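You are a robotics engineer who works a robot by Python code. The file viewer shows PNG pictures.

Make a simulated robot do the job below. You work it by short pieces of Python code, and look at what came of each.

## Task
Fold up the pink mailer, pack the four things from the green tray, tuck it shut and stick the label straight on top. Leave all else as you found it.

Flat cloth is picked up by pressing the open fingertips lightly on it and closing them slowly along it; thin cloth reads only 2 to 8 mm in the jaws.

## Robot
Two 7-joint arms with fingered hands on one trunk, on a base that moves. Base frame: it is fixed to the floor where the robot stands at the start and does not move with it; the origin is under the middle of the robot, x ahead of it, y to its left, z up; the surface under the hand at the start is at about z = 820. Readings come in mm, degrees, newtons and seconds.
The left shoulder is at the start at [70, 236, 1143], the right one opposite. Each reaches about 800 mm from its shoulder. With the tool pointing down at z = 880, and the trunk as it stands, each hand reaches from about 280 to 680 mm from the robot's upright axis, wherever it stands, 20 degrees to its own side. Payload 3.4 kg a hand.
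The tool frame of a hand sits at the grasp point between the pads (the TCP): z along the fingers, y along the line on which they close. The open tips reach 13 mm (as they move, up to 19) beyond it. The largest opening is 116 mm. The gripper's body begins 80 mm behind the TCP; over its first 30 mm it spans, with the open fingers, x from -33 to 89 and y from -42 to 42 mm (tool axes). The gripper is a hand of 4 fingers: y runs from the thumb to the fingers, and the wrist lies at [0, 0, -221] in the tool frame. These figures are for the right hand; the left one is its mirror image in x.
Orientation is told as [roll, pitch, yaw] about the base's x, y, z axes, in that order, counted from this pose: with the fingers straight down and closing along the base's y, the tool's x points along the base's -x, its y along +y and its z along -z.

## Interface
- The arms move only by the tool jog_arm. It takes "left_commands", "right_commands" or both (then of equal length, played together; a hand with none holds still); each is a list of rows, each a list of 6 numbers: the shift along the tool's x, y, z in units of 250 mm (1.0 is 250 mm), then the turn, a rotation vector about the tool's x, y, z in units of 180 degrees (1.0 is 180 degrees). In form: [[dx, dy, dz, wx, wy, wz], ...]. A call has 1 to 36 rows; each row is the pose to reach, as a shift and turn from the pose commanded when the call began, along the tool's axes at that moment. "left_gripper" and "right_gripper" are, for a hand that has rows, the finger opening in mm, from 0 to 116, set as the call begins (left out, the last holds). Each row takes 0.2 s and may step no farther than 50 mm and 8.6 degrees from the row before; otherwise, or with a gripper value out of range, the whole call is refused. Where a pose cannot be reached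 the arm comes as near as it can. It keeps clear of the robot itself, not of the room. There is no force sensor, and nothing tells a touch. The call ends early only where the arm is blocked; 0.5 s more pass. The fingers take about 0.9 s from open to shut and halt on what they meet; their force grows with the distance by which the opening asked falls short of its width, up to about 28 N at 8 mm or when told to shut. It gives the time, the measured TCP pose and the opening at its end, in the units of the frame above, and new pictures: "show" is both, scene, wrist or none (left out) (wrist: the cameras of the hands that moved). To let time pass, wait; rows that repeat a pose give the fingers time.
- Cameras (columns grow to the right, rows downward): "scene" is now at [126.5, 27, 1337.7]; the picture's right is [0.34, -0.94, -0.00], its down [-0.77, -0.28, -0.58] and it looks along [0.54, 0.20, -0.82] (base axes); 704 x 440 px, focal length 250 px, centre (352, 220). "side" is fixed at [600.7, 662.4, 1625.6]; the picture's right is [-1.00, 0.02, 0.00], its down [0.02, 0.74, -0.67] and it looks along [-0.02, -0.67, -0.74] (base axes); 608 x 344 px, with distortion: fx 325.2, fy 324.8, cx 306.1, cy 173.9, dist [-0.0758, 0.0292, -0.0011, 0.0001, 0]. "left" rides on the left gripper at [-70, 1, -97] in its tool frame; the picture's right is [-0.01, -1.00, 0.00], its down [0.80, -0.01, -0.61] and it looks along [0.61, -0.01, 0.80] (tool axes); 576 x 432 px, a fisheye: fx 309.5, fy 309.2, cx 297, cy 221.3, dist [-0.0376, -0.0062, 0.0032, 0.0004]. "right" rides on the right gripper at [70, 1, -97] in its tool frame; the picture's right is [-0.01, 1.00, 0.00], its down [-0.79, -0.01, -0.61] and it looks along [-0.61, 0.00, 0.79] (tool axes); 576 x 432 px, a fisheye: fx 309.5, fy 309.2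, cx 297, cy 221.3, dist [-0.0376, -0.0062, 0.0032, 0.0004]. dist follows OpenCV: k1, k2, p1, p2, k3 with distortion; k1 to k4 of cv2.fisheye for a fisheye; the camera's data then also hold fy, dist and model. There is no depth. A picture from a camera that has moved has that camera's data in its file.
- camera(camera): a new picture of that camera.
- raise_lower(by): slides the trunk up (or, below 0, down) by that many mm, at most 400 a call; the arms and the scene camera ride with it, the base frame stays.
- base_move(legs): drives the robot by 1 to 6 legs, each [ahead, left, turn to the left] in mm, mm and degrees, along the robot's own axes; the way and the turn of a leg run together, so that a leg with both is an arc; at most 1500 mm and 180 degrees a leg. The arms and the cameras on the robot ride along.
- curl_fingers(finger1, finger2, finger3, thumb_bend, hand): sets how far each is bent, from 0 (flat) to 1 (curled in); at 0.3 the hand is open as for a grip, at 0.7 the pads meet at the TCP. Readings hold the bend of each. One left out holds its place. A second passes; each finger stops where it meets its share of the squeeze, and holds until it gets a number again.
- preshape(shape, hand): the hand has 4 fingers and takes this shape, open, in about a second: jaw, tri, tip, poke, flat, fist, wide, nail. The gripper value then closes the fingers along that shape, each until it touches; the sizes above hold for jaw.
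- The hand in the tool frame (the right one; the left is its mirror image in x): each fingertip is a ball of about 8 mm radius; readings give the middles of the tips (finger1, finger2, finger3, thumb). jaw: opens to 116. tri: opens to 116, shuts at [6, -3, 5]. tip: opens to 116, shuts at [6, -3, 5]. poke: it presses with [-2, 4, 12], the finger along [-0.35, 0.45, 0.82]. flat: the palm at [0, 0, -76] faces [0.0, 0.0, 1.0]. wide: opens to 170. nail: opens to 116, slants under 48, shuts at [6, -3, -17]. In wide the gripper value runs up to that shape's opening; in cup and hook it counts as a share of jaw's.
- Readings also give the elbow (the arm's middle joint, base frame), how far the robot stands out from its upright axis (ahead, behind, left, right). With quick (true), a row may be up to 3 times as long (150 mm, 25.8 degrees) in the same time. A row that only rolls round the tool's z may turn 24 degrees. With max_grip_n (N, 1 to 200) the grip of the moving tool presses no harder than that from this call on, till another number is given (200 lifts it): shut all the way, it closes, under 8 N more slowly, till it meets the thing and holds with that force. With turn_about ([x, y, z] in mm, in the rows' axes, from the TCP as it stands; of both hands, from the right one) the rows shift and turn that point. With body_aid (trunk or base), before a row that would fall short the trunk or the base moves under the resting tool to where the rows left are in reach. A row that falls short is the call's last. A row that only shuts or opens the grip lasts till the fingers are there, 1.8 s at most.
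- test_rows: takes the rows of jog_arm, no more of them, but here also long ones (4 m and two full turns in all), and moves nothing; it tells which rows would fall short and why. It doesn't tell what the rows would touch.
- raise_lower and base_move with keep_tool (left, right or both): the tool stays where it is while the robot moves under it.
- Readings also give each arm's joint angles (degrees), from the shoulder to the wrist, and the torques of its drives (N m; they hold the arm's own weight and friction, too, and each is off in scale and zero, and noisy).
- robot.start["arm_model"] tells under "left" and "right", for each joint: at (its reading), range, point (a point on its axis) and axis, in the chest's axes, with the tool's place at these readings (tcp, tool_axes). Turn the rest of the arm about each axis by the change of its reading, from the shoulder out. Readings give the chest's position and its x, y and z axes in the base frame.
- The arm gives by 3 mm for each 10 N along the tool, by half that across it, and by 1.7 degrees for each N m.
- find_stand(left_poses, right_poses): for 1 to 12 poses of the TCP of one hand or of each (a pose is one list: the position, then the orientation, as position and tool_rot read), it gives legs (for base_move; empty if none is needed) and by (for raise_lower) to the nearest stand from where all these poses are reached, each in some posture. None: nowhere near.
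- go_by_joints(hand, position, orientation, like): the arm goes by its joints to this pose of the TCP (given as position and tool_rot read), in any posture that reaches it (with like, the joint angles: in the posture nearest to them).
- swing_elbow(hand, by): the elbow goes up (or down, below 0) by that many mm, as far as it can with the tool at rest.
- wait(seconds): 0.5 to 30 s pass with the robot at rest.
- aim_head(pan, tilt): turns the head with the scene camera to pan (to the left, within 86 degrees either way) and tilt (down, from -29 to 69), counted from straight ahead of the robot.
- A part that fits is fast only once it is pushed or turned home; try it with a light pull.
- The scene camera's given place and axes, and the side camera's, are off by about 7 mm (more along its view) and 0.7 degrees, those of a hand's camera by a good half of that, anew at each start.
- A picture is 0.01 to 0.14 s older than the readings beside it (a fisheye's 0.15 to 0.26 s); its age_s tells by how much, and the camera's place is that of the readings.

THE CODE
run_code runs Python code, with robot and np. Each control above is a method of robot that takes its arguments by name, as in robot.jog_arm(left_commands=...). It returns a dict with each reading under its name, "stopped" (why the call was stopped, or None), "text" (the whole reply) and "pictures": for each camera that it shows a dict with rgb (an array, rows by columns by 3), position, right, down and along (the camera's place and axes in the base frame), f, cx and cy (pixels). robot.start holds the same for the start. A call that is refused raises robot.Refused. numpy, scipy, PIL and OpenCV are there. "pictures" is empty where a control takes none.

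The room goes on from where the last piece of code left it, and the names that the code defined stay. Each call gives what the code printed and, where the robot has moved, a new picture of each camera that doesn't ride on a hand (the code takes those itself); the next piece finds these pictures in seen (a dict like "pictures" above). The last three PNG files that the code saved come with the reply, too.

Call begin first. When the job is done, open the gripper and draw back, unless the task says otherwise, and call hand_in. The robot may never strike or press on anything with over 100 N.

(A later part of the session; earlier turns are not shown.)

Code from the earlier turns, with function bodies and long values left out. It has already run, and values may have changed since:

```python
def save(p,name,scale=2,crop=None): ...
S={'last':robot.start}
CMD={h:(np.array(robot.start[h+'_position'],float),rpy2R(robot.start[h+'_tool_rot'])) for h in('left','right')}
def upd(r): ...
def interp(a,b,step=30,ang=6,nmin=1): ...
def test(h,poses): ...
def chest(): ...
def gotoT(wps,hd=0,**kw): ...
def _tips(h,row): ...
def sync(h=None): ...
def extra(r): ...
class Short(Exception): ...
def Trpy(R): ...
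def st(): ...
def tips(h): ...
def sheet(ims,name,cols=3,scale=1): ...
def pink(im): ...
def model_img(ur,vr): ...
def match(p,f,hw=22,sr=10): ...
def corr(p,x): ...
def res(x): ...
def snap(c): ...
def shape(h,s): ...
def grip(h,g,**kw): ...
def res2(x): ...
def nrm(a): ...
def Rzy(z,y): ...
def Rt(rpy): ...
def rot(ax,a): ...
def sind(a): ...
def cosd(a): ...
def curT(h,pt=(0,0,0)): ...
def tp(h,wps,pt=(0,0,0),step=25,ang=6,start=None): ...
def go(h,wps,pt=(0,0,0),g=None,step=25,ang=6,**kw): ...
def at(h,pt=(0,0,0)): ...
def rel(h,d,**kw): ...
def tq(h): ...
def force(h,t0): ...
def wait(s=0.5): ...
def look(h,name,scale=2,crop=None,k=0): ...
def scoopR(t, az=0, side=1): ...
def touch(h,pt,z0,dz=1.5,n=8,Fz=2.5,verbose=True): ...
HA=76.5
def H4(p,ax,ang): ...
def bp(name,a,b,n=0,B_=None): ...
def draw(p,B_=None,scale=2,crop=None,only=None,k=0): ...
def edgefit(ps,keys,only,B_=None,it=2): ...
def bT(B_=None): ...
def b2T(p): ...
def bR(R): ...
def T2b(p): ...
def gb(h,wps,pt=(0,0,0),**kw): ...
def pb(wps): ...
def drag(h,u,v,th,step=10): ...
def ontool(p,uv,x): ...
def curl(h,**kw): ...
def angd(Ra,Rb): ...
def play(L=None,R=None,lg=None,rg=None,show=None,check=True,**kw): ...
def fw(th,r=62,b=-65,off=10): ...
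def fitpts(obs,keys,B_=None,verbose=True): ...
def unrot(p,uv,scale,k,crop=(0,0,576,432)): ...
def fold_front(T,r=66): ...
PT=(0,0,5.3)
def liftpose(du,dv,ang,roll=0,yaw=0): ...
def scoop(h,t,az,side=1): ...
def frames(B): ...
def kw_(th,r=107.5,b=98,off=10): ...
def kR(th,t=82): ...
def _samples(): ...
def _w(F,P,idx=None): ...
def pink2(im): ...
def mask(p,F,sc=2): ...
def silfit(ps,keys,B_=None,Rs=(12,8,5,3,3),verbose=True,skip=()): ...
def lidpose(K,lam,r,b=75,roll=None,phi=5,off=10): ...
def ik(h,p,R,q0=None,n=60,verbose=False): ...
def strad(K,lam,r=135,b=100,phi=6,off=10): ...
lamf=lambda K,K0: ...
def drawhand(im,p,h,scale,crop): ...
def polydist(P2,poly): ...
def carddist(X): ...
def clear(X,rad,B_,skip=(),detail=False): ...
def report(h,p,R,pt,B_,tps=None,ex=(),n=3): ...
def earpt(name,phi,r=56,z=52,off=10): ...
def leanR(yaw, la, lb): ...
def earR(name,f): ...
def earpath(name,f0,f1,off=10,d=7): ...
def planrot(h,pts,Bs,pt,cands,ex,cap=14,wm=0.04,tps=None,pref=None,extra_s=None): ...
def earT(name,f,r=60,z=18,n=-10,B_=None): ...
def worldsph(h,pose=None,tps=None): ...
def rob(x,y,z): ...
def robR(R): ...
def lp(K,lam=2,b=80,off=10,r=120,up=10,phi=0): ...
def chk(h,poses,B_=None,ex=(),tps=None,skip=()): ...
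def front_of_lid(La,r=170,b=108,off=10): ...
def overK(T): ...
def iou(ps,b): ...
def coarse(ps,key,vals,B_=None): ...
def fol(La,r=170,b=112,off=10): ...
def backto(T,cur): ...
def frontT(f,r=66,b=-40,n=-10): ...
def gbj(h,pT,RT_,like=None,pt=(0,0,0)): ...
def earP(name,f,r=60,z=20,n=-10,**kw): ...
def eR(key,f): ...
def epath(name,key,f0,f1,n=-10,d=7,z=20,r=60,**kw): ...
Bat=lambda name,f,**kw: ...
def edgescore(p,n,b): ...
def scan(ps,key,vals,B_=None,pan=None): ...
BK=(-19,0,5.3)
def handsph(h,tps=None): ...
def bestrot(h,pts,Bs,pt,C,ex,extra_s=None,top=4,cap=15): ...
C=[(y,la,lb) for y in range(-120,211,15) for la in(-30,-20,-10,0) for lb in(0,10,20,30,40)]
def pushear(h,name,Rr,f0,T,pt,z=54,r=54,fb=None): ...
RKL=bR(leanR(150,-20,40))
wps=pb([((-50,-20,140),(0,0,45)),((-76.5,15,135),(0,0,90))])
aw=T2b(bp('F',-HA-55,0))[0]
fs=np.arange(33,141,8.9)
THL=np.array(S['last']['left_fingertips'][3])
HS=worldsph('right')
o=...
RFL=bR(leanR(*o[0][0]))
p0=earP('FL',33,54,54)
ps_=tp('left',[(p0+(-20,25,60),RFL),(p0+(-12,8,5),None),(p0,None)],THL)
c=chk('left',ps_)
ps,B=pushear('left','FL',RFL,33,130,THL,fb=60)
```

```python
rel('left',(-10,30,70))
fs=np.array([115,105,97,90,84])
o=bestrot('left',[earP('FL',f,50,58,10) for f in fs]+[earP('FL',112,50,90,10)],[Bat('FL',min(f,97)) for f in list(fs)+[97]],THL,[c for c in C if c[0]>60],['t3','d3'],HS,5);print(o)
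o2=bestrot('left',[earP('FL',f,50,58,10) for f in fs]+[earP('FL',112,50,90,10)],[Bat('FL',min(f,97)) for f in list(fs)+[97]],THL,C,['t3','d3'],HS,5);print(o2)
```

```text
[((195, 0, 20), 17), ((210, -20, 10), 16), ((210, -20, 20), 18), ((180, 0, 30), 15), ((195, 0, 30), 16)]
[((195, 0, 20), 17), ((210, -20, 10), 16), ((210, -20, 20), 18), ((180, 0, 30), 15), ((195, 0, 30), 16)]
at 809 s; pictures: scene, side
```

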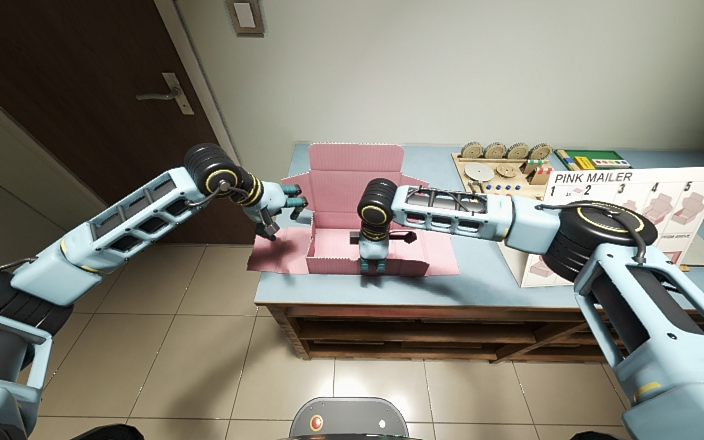

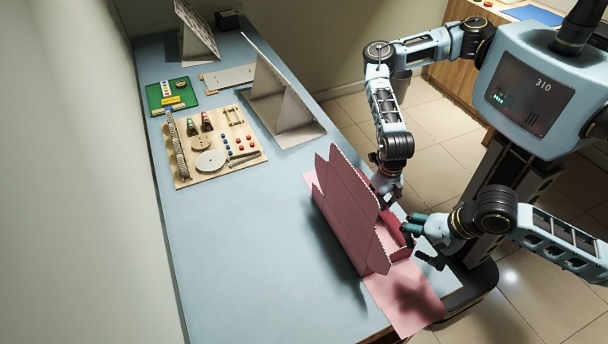

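```python
wps=pb([((-25,125,125),(0,0,180))]);print(chk('left',tp('left',wps,PT)));go('left',wps,PT)
shape('left','jaw')
p=snap('left');save(draw(p,scale=3,crop=(150,60,450,400),k=2,only=['base','L','F','K']),'b.png',1)
```

```text
(49.7, 0, 7, 'WL', 'p1')
at 812 s; pictures: scene, side, b.png
```

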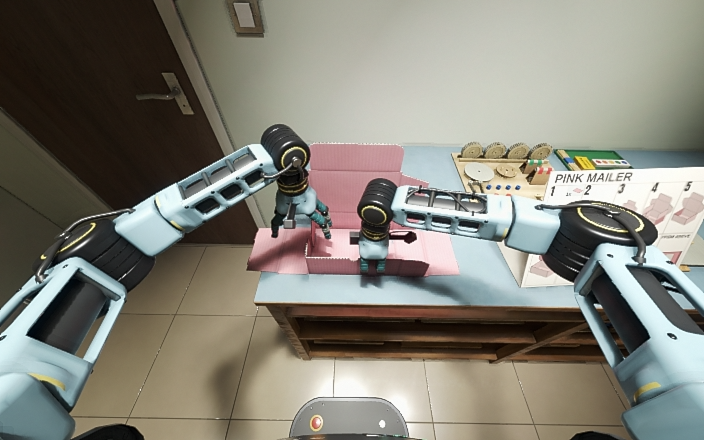

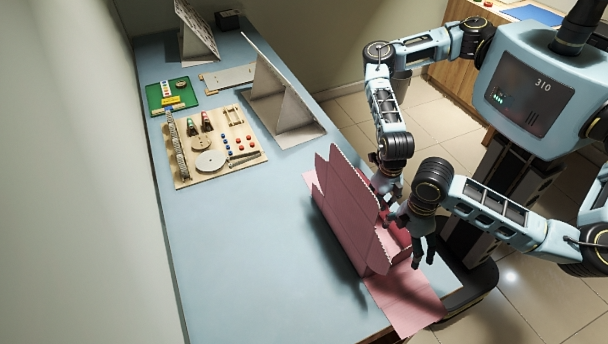

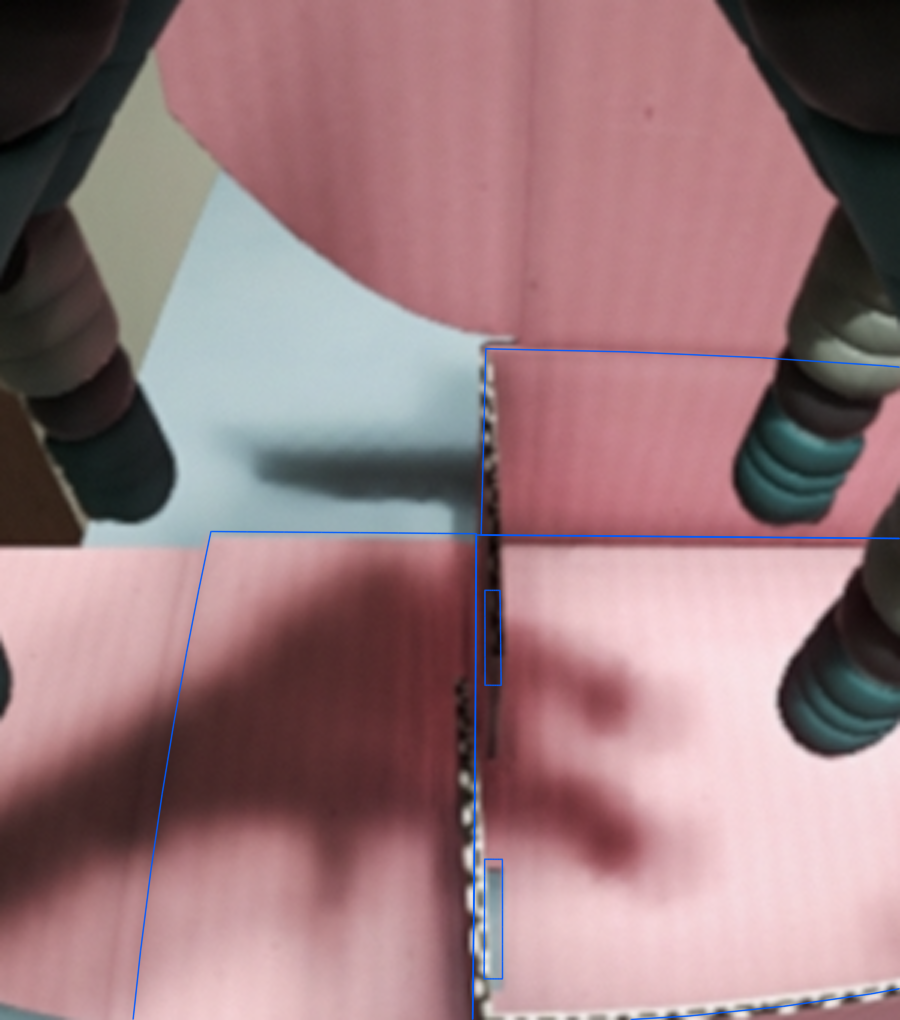

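```python
B.update(FL=87,KL=92)
gb('left',[((-25,230,130),(0,0,180))],PT)
rel('right',(0,0,3.5));grip('right',40,max_grip_n=200);rel('right',(0,0,75))
wps=pb([((-50,-45,138),(0,0,45)),((-25,-48,130),(0,0,0))]);print(chk('right',tp('right',wps,PT)));go('right',wps,PT,g=100)
gb('right',[((-10,-48,18),None),((36,-48,15),None)],PT,step=15)
gb('right',[((55,-48,14),leanR(0,5.5,0))],BK)
tr0=touch('right',BK,833,Fz=16,n=10,verbose=False);print(force('right',tr0))
ps=[snap('scene'),snap('side'),snap('left')];B=silfit(ps,['u','v','th','K','lid','F'],dict(B,K=89))
def wedge(s,al,sg,rl,ru,off=10,a0=0,camfront=True,h='left'):
    """returns mid-tip point (T), R (T), opening.  s=+1 left side, -1 right side"""
    n='L' if s>0 else 'R';b=dict(B,**{n:al,n+'2':sg})
    Pl=bp(n,a0,s*(202-rl),-off,b);Pu=bp(n+'2',a0,s*(208+ru),-off,b)
    y=nrm(Pu-Pl);ax=bT()[:3,0];z=nrm(np.cross(ax,y))*s
    # fingers 1,2 (+y) are the inboard/upper pair with the camera toward the robot
    return (Pl+Pu)/2,Rzy(z,y),np.linalg.norm(Pu-Pl)-16,b
def jawtips(h,g):
    m=1 if h=='right' else -1;y=g/2+8
    return np.array([[19*m,y,5.3],[-19*m,y,5.3],[-19*m,-y,5.3],[19*m,-y,5.3]])
RLf=lambda sg:np.interp(sg,[10,90,180],[32,46,55]);RUf=lambda sg:np.interp(sg,[10,90,180],[68,62,57])
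HS=worldsph('right')
for sg in (10,30,50,70,90,110,130,150,165,180):
    p,R,g,b=wedge(1,90,sg,RLf(sg),RUf(sg));W=worldsph('left',(p-R@np.array(PT),R),jawtips('left',g))
    hh=(np.linalg.norm(W[:,None,:3]-HS[:,:3],axis=2)-W[:,3:]-HS[:,3]).min()
    print(sg,T2b(p).round(),R[:,2].round(2),R[:,0].round(1),round(g),report('left',p,R,PT,b,jawtips('left',g),ex=['t0','t1','t2','t3']),'hand %.0f'%hh)
```

```text
(45.0, 2, 16, 'F', 't1')
[-2.9 -1.9 16.5]
u=454.6(0.3) v=-11.2(0.4) th=0.3(0.1) K=86.5(0.9) lid=-1.0(1.2) F=90.3(0.5) n [356, 293, 166]
10 [ -0. 123. 104.] [ 0.   -0.99 -0.12] [ 1.  0. -0.] 91 FL/d3:12 L/d2:14 L2/d0:14 hand 106
30 [ -0. 111.  99.] [ 0.   -0.94 -0.33] [ 1.  0. -0.] 94 FL/d3:11 L/d3:13 L2/d0:13 hand 94
50 [  0. 101.  91.] [ 0.   -0.86 -0.51] [ 1.  0. -0.] 93 FL/d3:10 L/d2:12 L2/d0:13 hand 72
70 [ 0. 94. 80.] [ 0.   -0.75 -0.66] [ 1.  0. -0.] 89 FL/d3:9 L/d3:10 L2/d0:12 hand 59
90 [-0. 91. 67.] [ 0.   -0.62 -0.78] [1. 0. 0.] 81 FL/d3:8 L/d2:9 L2/d0:11 hand 42
110 [ 0. 91. 55.] [ 0.   -0.47 -0.88] [ 1.  0. -0.] 69 FL/d3:7 L/d3:8 L2/d1:11 hand 32
130 [ 0. 95. 44.] [ 0.   -0.31 -0.95] [ 1.  0. -0.] 55 FL/d3:6 L/d3:8 L2/d1:10 hand 38
150 [ -0. 102.  35.] [ 0.   -0.14 -0.99] [1. 0. 0.] 38 FL/d3:5 L/d2:7 L2/d0:9 hand 43
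165 [  0. 109.  30.] [ 0.   -0.02 -1.  ] [ 1.  0. -0.] 25 FL/d3:5 L/d3:6 L2/d1:9 hand 42
180 [  0. 116.  27.] [-0.    0.08 -1.  ] [1. 0. 0.] 10 FL/d3:4 L/d3:6 L2/d1:8 hand 46
at 829 s; pictures: scene, side
```

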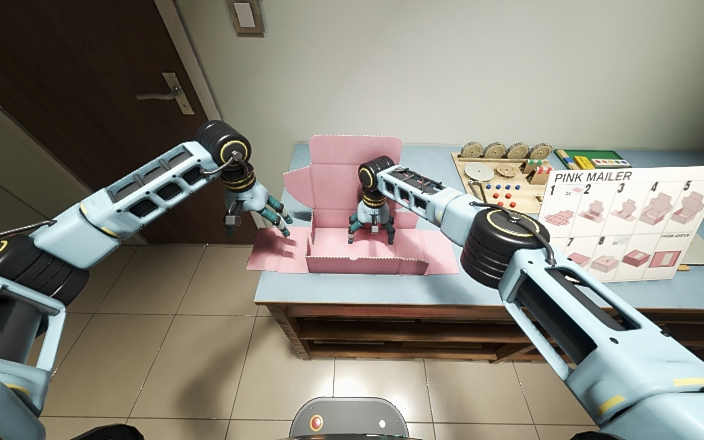

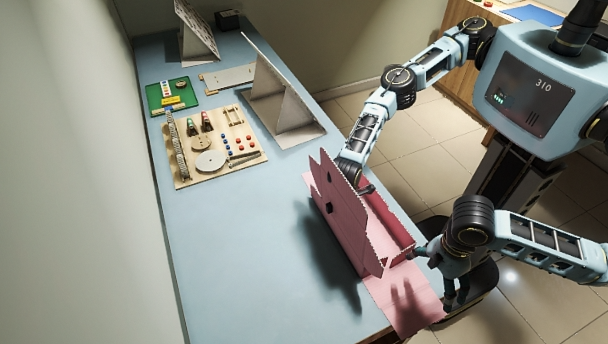

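```python
def UP(g): return np.array([0,g/2+8,5.3])
def flapP(s,al,sg,ru=64,off=10,a0=0):
    n='L' if s>0 else 'R';return bp(n+'2',a0,s*(208+ru),-off,dict(B,**{n:al,n+'2':sg}))
R78=bR(leanR(180,0,75))
grip('left',6)
wps=[(b2T((0,330,90)),bR(leanR(180,0,35))),(b2T((0,325,-28)),R78),(b2T((0,274,-28)),None)]
ps_=tp('left',wps,UP(6));print(chk('left',ps_));print(test('left',ps_[:36]).split('\n')[0])
```

```text
(-1.7, 15, 16, 'L2', 'd0')
left hand would fall short: row 10, 11, 12, 13, 14, 15, 16 (row 10: the arm is stretched; short by 15.0 mm and 5.0 degrees; the last pose is in reach with the trunk moved by -250.0 mm; with body_aid the robot looks for a place from which the rows are in reach)
at 832 s; pictures: scene, side
```

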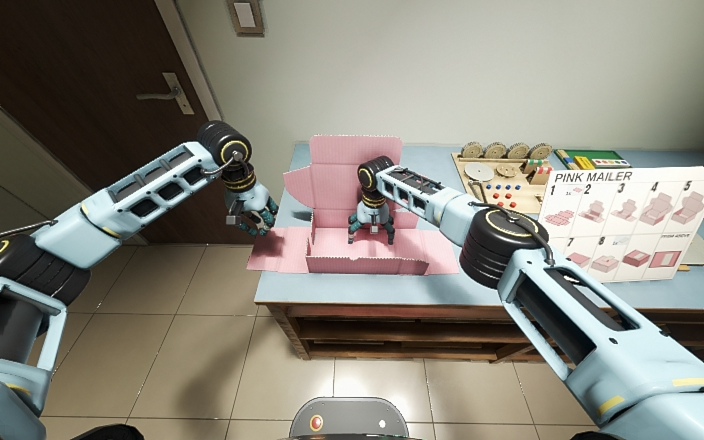

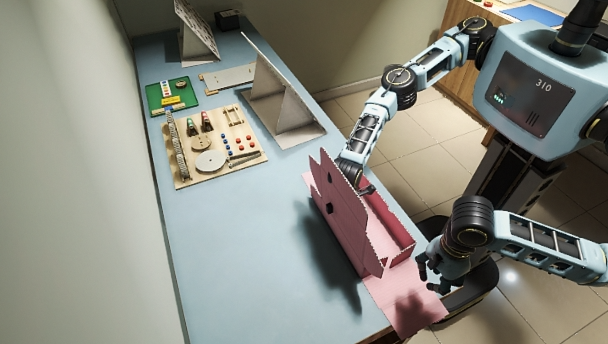

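```python
rel('right',(0,0,14));rel('left',(-30,30,30))
keep=CMD['right']
r=gotoT([(-12,20)],keep_tool='right');st()
r=upd(robot.raise_lower(by=-60,keep_tool='right'));sync();st()
play(R=interp(CMD['right'],keep))
ps=[snap('scene'),snap('side')];B=silfit(ps,['u','v','th','K','F'],dict(B,lid=-3,K=88))
gb('right',[((55,-48,16),leanR(0,5.,0))],BK)
tr0=touch('right',BK,833,Fz=16,n=10,verbose=False);print(force('right',tr0))
R78=bR(leanR(180,0,75))
wps=[(b2T((0,330,90)),bR(leanR(180,0,35))),(b2T((0,320,-30)),R78),(b2T((0,274,-30)),None)]
ps_=tp('left',wps,UP(6));print(chk('left',ps_));print(test('left',ps_[:36]).split('\n')[0])
```

```text
left [460.9 274.7 988.8] [   0.    -0.2 -179.9] jaw 6.6 err [-0.5 -0.6  0.6] q [  65   55  -60  104 -102  102  135] elb [ 226.  460. 1152.]
right [490.7 -59.8 844.6] [-0.2  5.6 -0.1] jaw 99.2 err [-1.1  0.3  0.1] q [ 73  20 -92  72  81 -81 -37] elb [ 312. -284. 1135.]
t 836.6 base [-9. 20.] -0.3 chest z 1215.6
left [461.9 274.  927.7] [   0.    -0.2 -179.9] jaw 6.6 err [ 0.5 -1.3 -0.5] q [  64   55  -59  104 -102  102  134] elb [ 227.  463. 1092.]
right [492.2 -60.3 844.6] [-0.2  5.6 -0.1] jaw 99.2 err [ 0.4 -0.2  0.1] q [ 78  22 -89  78  84 -87 -34] elb [ 318. -293. 1104.]
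t 838.3 base [-10.  20.] -0.3 chest z 1159.0
u=455.4(0.2) v=-11.7(0.4) th=0.1(0.1) K=87.9(0.1) F=89.7(0.5) n [359, 293]
[ 2.1 -1.3 17.9]
(0.1, 14, 15, 'L2', 'd0')
every row is in reach
at 844 s; pictures: scene, side
```

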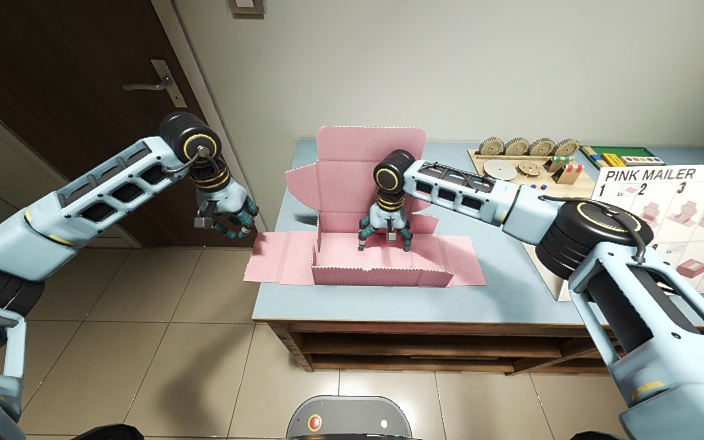

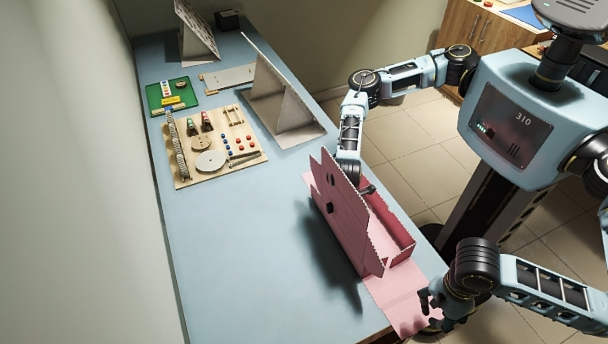

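```python
wps[1]=(b2T((0,320,-33)),R78);wps[2]=(b2T((0,274,-33)),None)
go('left',wps,UP(6))
p0=snap('left')
R84=bR(leanR(180,0,84))
go('left',[(b2T((0,274,15)),R84)]+[(flapP(1,al,5),None) for al in range(15,46,5)],UP(6),step=12)
ps=[snap('scene'),snap('side'),snap('left')]
b=coarse(ps[:2],'L',np.arange(30,65,3),dict(B,L2=5));b=silfit(ps,['u','v','th','L','L2'],b)
sheet([draw(p0,scale=1.2,k=2),draw(ps[2],b,scale=1.2,k=2),draw(ps[0],b,scale=3,crop=(200,130,420,300))],'a.png',3,0.85)
```

```text
u=454.4(0.3) v=-11.2(0.4) th=0.1(0.1) L=37.8(0.7) L2=22.8(1.4) n [365, 288, 90]
at 852 s; pictures: scene, side, a.png
```

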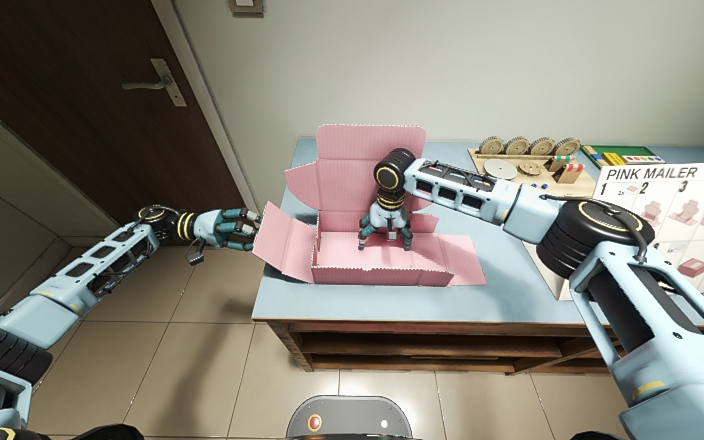

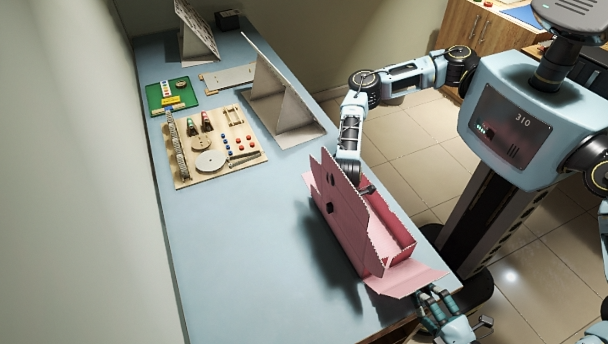

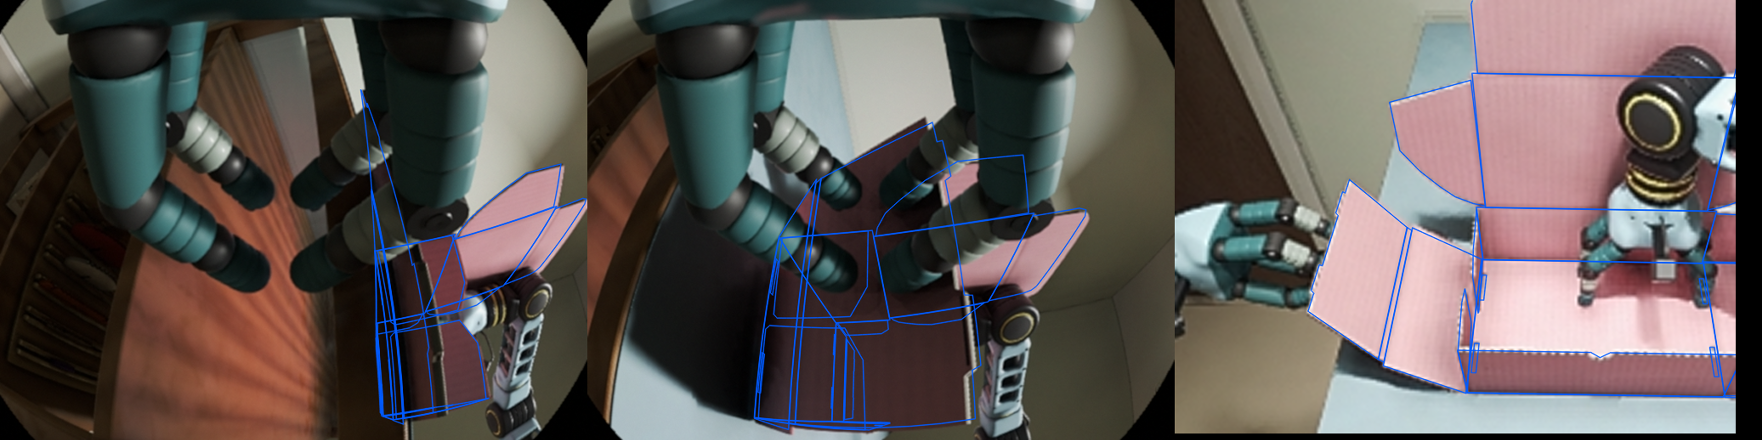

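```python
B.update(u=b['u'],v=b['v'],th=b['th'])
def step(h,p,R,g,pt,stepmm=10):
    """move tool point pt (a function of the opening) to p while the opening changes to g"""
    ps_=tp(h,[(p-R@pt,R)],(0,0,0),step=stepmm,ang=5)
    return play(L=ps_,lg=g) if h=='left' else play(R=ps_,rg=g)
for al,g,t in ((46,20,84),(53,35,83),(60,50,81),(67,65,79),(75,80,76),(82,92,73)):
    R=bR(leanR(180,0,t));p=flapP(1,al,26,66);bb=dict(B,L=al,L2=26)
    print(al,report('left',p,R,UP(g),bb,jawtips('left',g),ex=['t0','t1']))
    step('left',p,R,g,UP(g))
p,R,g,bb=wedge(1,89,32,RLf(32),RUf(32));step('left',p,R,g,np.array(PT))
ps=[snap('scene'),snap('side'),snap('left')]
b=silfit(ps,['u','v','th','K','F','L','L2'],bb)
sheet([draw(ps[2],b,scale=1.5,k=1),draw(ps[0],b,scale=4,crop=(230,130,420,300)),draw(ps[1],b,scale=4,crop=(330,180,470,344))],'b.png',3,0.85)
```

```text
46 L2/d0:9 L1/t3:31 L/t3:37
53 L2/d0:10 L1/t3:21 L/t3:26
60 L2/d1:12 L1/t2:15 L/t2:17
67 L2/d0:13 L1/t3:14 L/t2:14
75 L2/d0:14 L/t2:15 L1/t3:19
82 L2/d1:14 L/t3:14 FL/t3:20
u=456.3(0.3) v=-8.8(0.3) th=-0.3(0.1) K=89.1(0.1) F=88.0(0.6) L=90.3(0.4) L2=28.8(1.0) n [415, 290, 116]
at 861 s; pictures: scene, side, b.png
```

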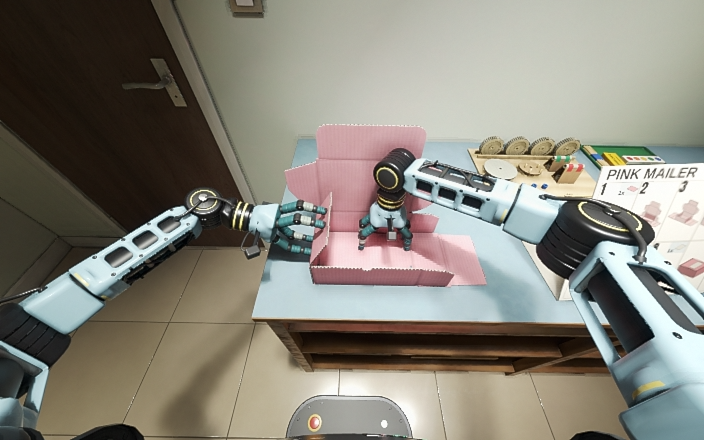

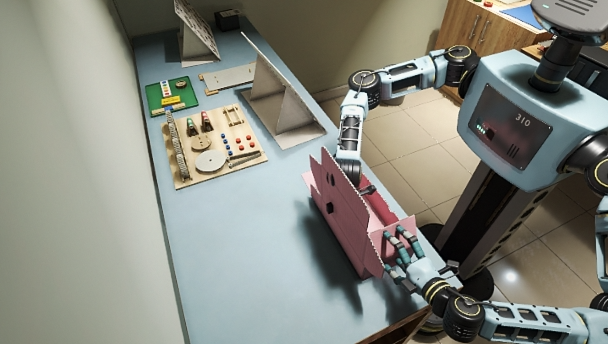

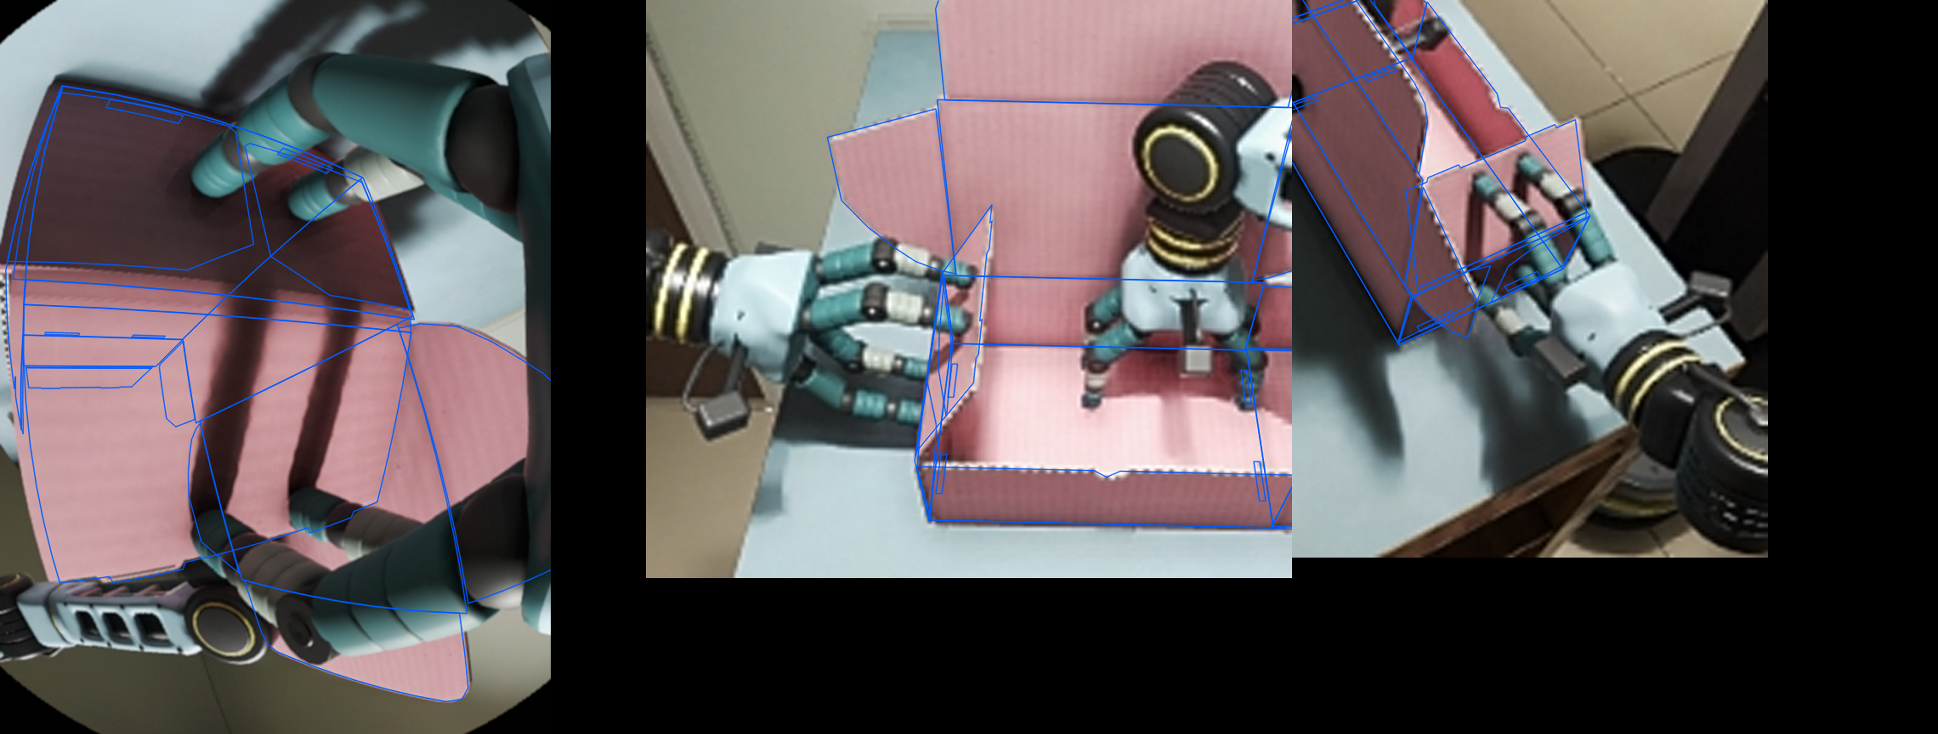

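```python
B.update(v=-10.8,u=455.3,th=0.)
for sg in (45,58,71,84,97,110,122,135):
    p,R,g,bb=wedge(1,90,sg,RLf(sg),RUf(sg));step('left',p,R,g,np.array(PT),6)
print(S['last']['left_gripper_width'],g,S['last']['left_fingertips'],at('left',PT)-p)
ps=[snap('scene'),snap('side'),snap('left'),snap('right')]
sheet([draw(ps[2],bb,scale=1.5,k=2),draw(ps[0],bb,scale=4,crop=(230,130,420,300))],'a.png',3,0.85)
```

```text
46.7 51.0900237876824 [[-19.1, 28.3, 4.1], [19.0, 27.7, 4.2], [18.2, -32.1, 4.2], [-19.3, -32.6, 3.8]] [1.32816874 0.23190052 0.49567114]
at 869 s; pictures: scene, side
```

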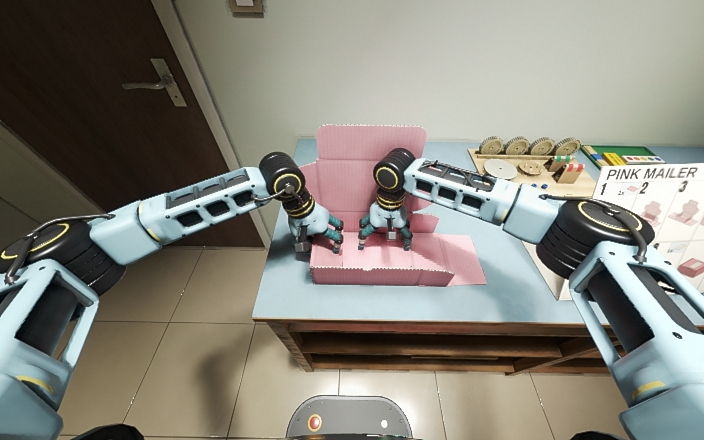

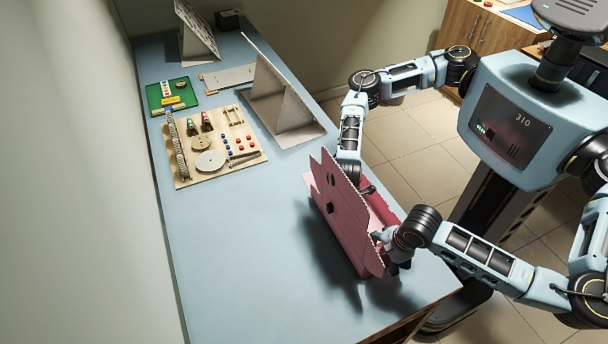

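View /workdir/runs/start0/a.png

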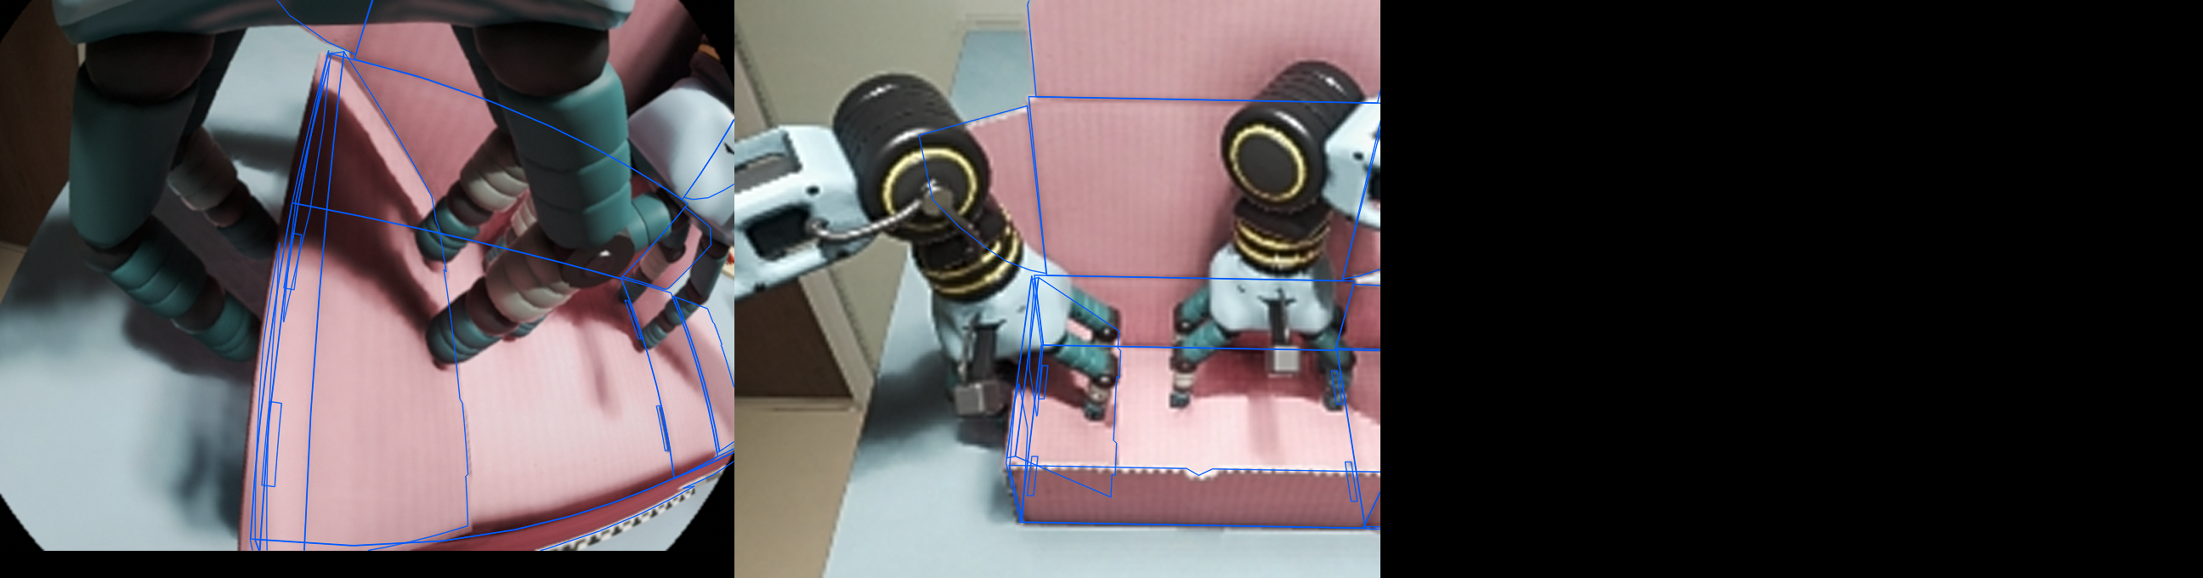

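```python
NS=[0]
def show(ims,cols=3,scale=1):
    NS[0]+=1;sheet(ims if isinstance(ims,list) else [ims],'v%03d.png'%NS[0],min(cols,len(ims)) if isinstance(ims,list) else 1,scale)
ims=[]
for sg in (147,158,166,173,180):
    p,R,g,bb=wedge(1,90,sg,RLf(sg),RUf(sg));step('left',p,R,g,np.array(PT),6)
    print(sg,round(g,1),S['last']['left_gripper_width'],(at('left',PT)-p).round(1))
ims.append(draw(snap('right'),bb,scale=1.4,k=2))
grip('left',0,max_grip_n=200);wait(.7)
print(S['last']['left_gripper_width'],S['last']['left_fingertips'],(at('left',PT)-p).round(1))
ims.append(draw(snap('left'),bb,scale=1.4,k=2))
show(ims,2)
```

```text
147 41.0 34.0 [ 1.3  3.3 -0.6]
158 31.1 28.7 [0.1 1.4 1. ]
166 23.6 27.1 [-0.5 -1.8  3. ]
173 16.9 22.0 [-0.7 -1.6  0.5]
180 10.1 20.7 [-0.5 -4.3  1.8]
20.7 [[-19.6, 7.0, -0.4], [19.1, 7.0, -0.1], [18.3, -12.8, 0.8], [-19.6, -11.8, 1.0]] [ 0.6 -4.5  2.3]
at 875 s; pictures: scene, side, v001.png
```

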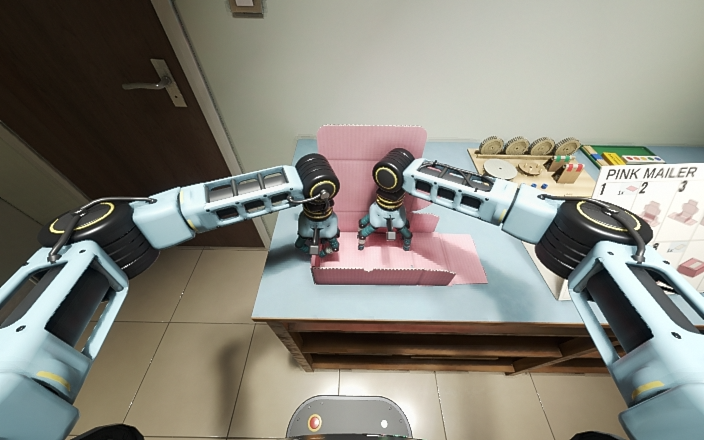

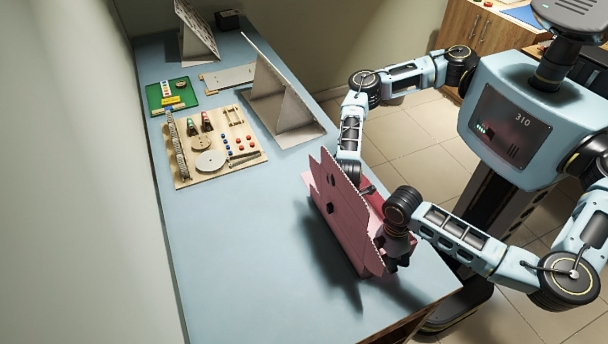

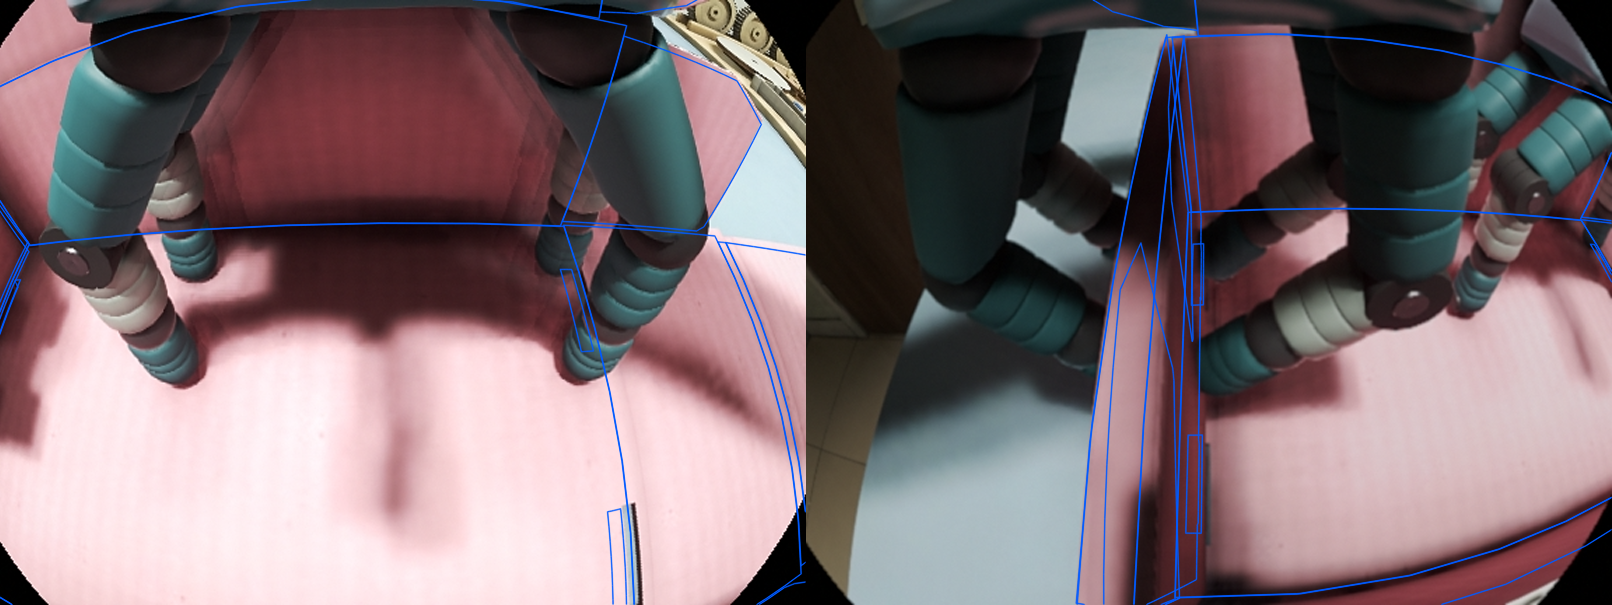

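```python
tl0=tq('left')
rel('left',(0,-2,-4));print(force('left',tl0),S['last']['left_gripper_width'])
rel('left',(0,0,4))
grip('left',30);wait(.5);print(S['last']['left_gripper_width'],S['last']['left_fingertips'])
p1=snap('left')
grip('left',70);wait(1)
gb('left',[((0,112,40),(0,0,180))],PT)
p2=snap('left')
show([draw(p1,bb,scale=1.4,k=2,only=[]),draw(p2,bb,scale=1.4,k=2,only=[])],2)
```

```text
[ 1.8  4.1 10.7] 20.7
29.9 [[-18.6, 23.1, 4.7], [18.9, 22.1, 4.4], [18.9, -22.7, 4.2], [-18.8, -23.2, 3.9]]
at 882 s; pictures: scene, side, v002.png
```

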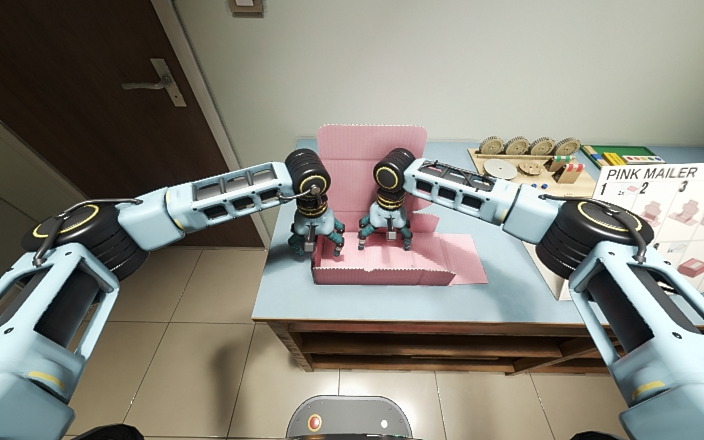

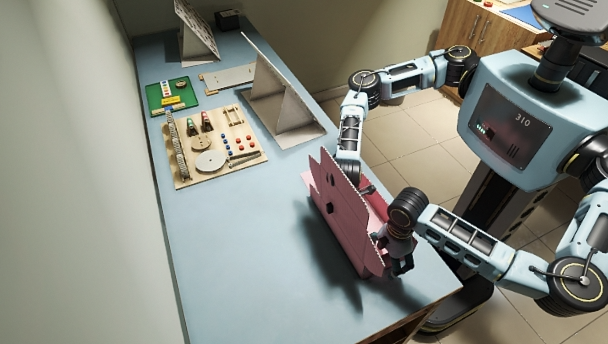

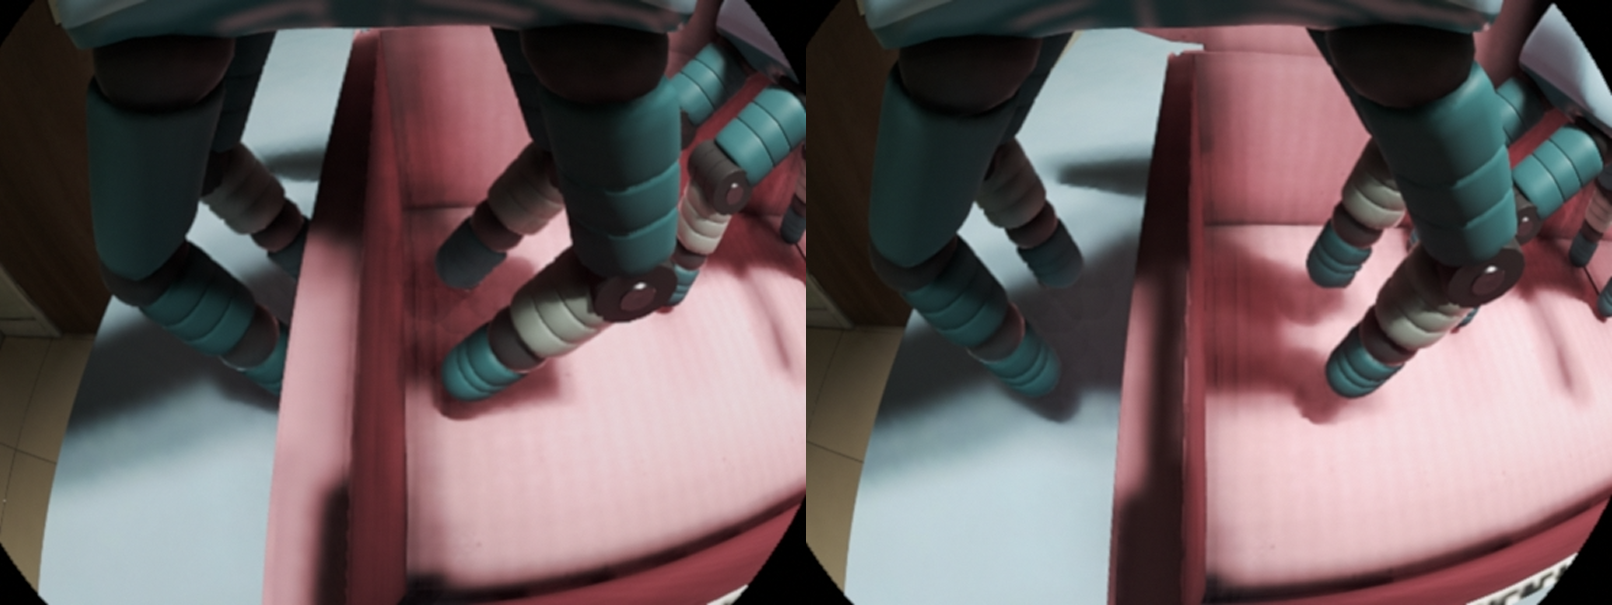

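```python
B.update(L=90,L2=180,FL=90,KL=90)
rel('right',(0,0,8));gb('right',[((10,-48,22),leanR(0,0,0))],BK);rel('right',(-15,0,110))
gb('right',[((-30,-30,135),(0,0,45)),((-10,0,105),leanR(90,-8,-25))],PT,g=116)
ps=[snap('scene'),snap('side'),snap('right'),snap('left')]
B=silfit(ps,['u','v','th','K','lid','F','L'],dict(B,K=91))
show([draw(ps[2],scale=2,k=2,only=[]),draw(ps[0],scale=4,crop=(280,110,500,310))],2,0.9)
```

```text
u=455.7(0.3) v=-13.1(0.4) th=0.5(0.1) K=91.9(0.7) lid=-7.8(0.9) F=87.1(0.5) L=87.8(0.3) n [290, 269, 77, 46]
at 890 s; pictures: scene, side
```

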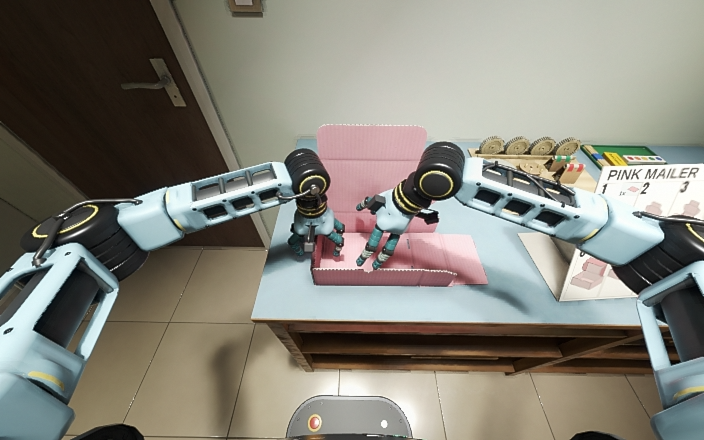

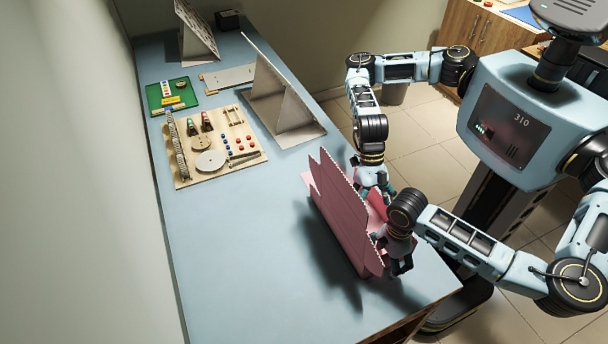

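View /workdir/runs/start0/v003.png

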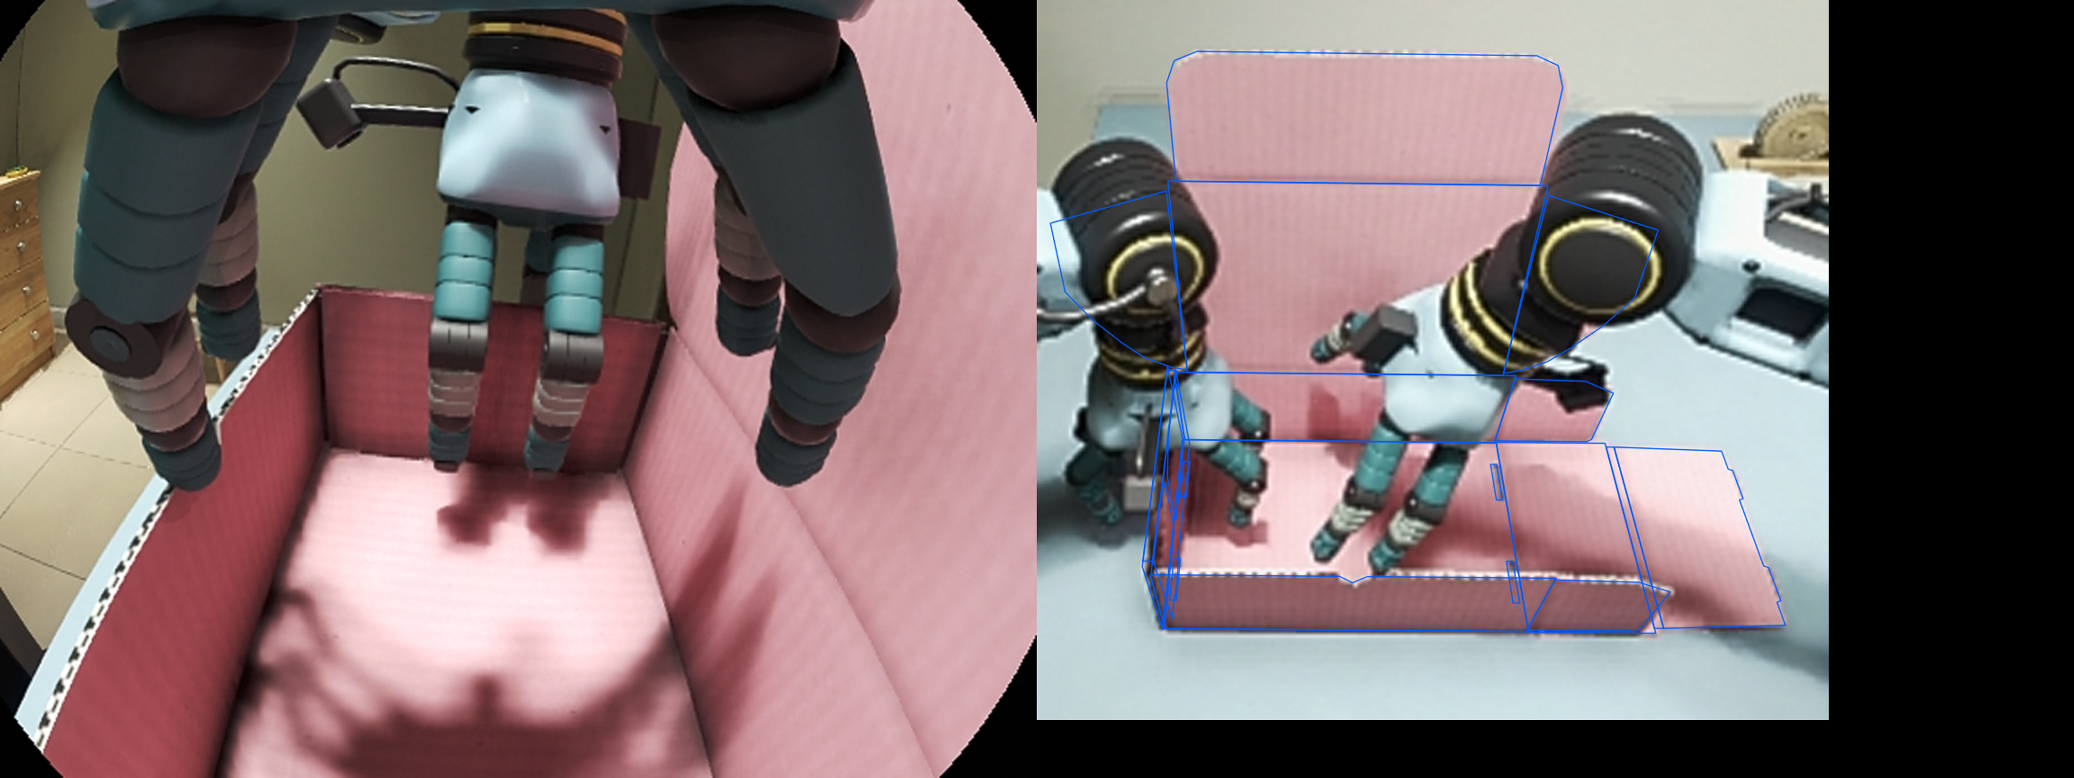

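```python
names=[k for k,v in globals().items() if callable(v) and getattr(v,'__module__',None) in ('__main__',None,globals().get('__name__')) and hasattr(v,'__code__')]
st()
```

```text
left [456.  100.9 864.1] [ 1.000e-01  2.000e-01 -1.798e+02] jaw 68.5 err [ 0.7 -0.3 -2.5] q [  74   30  -82   96 -104   91  156] elb [ 303.  368. 1088.]
right [444.5 -14.1 930.5] [ -8.8 -24.5  93.8] jaw 115.5 err [-0.2 -1.1 -0.6] q [  76   41  -79  111   83  -70 -114] elb [ 275. -379. 1108.]
t 890.2 base [-10.  20.] -0.3 chest z 1155.8
at 890 s; pictures: none, as the robot has not moved
```

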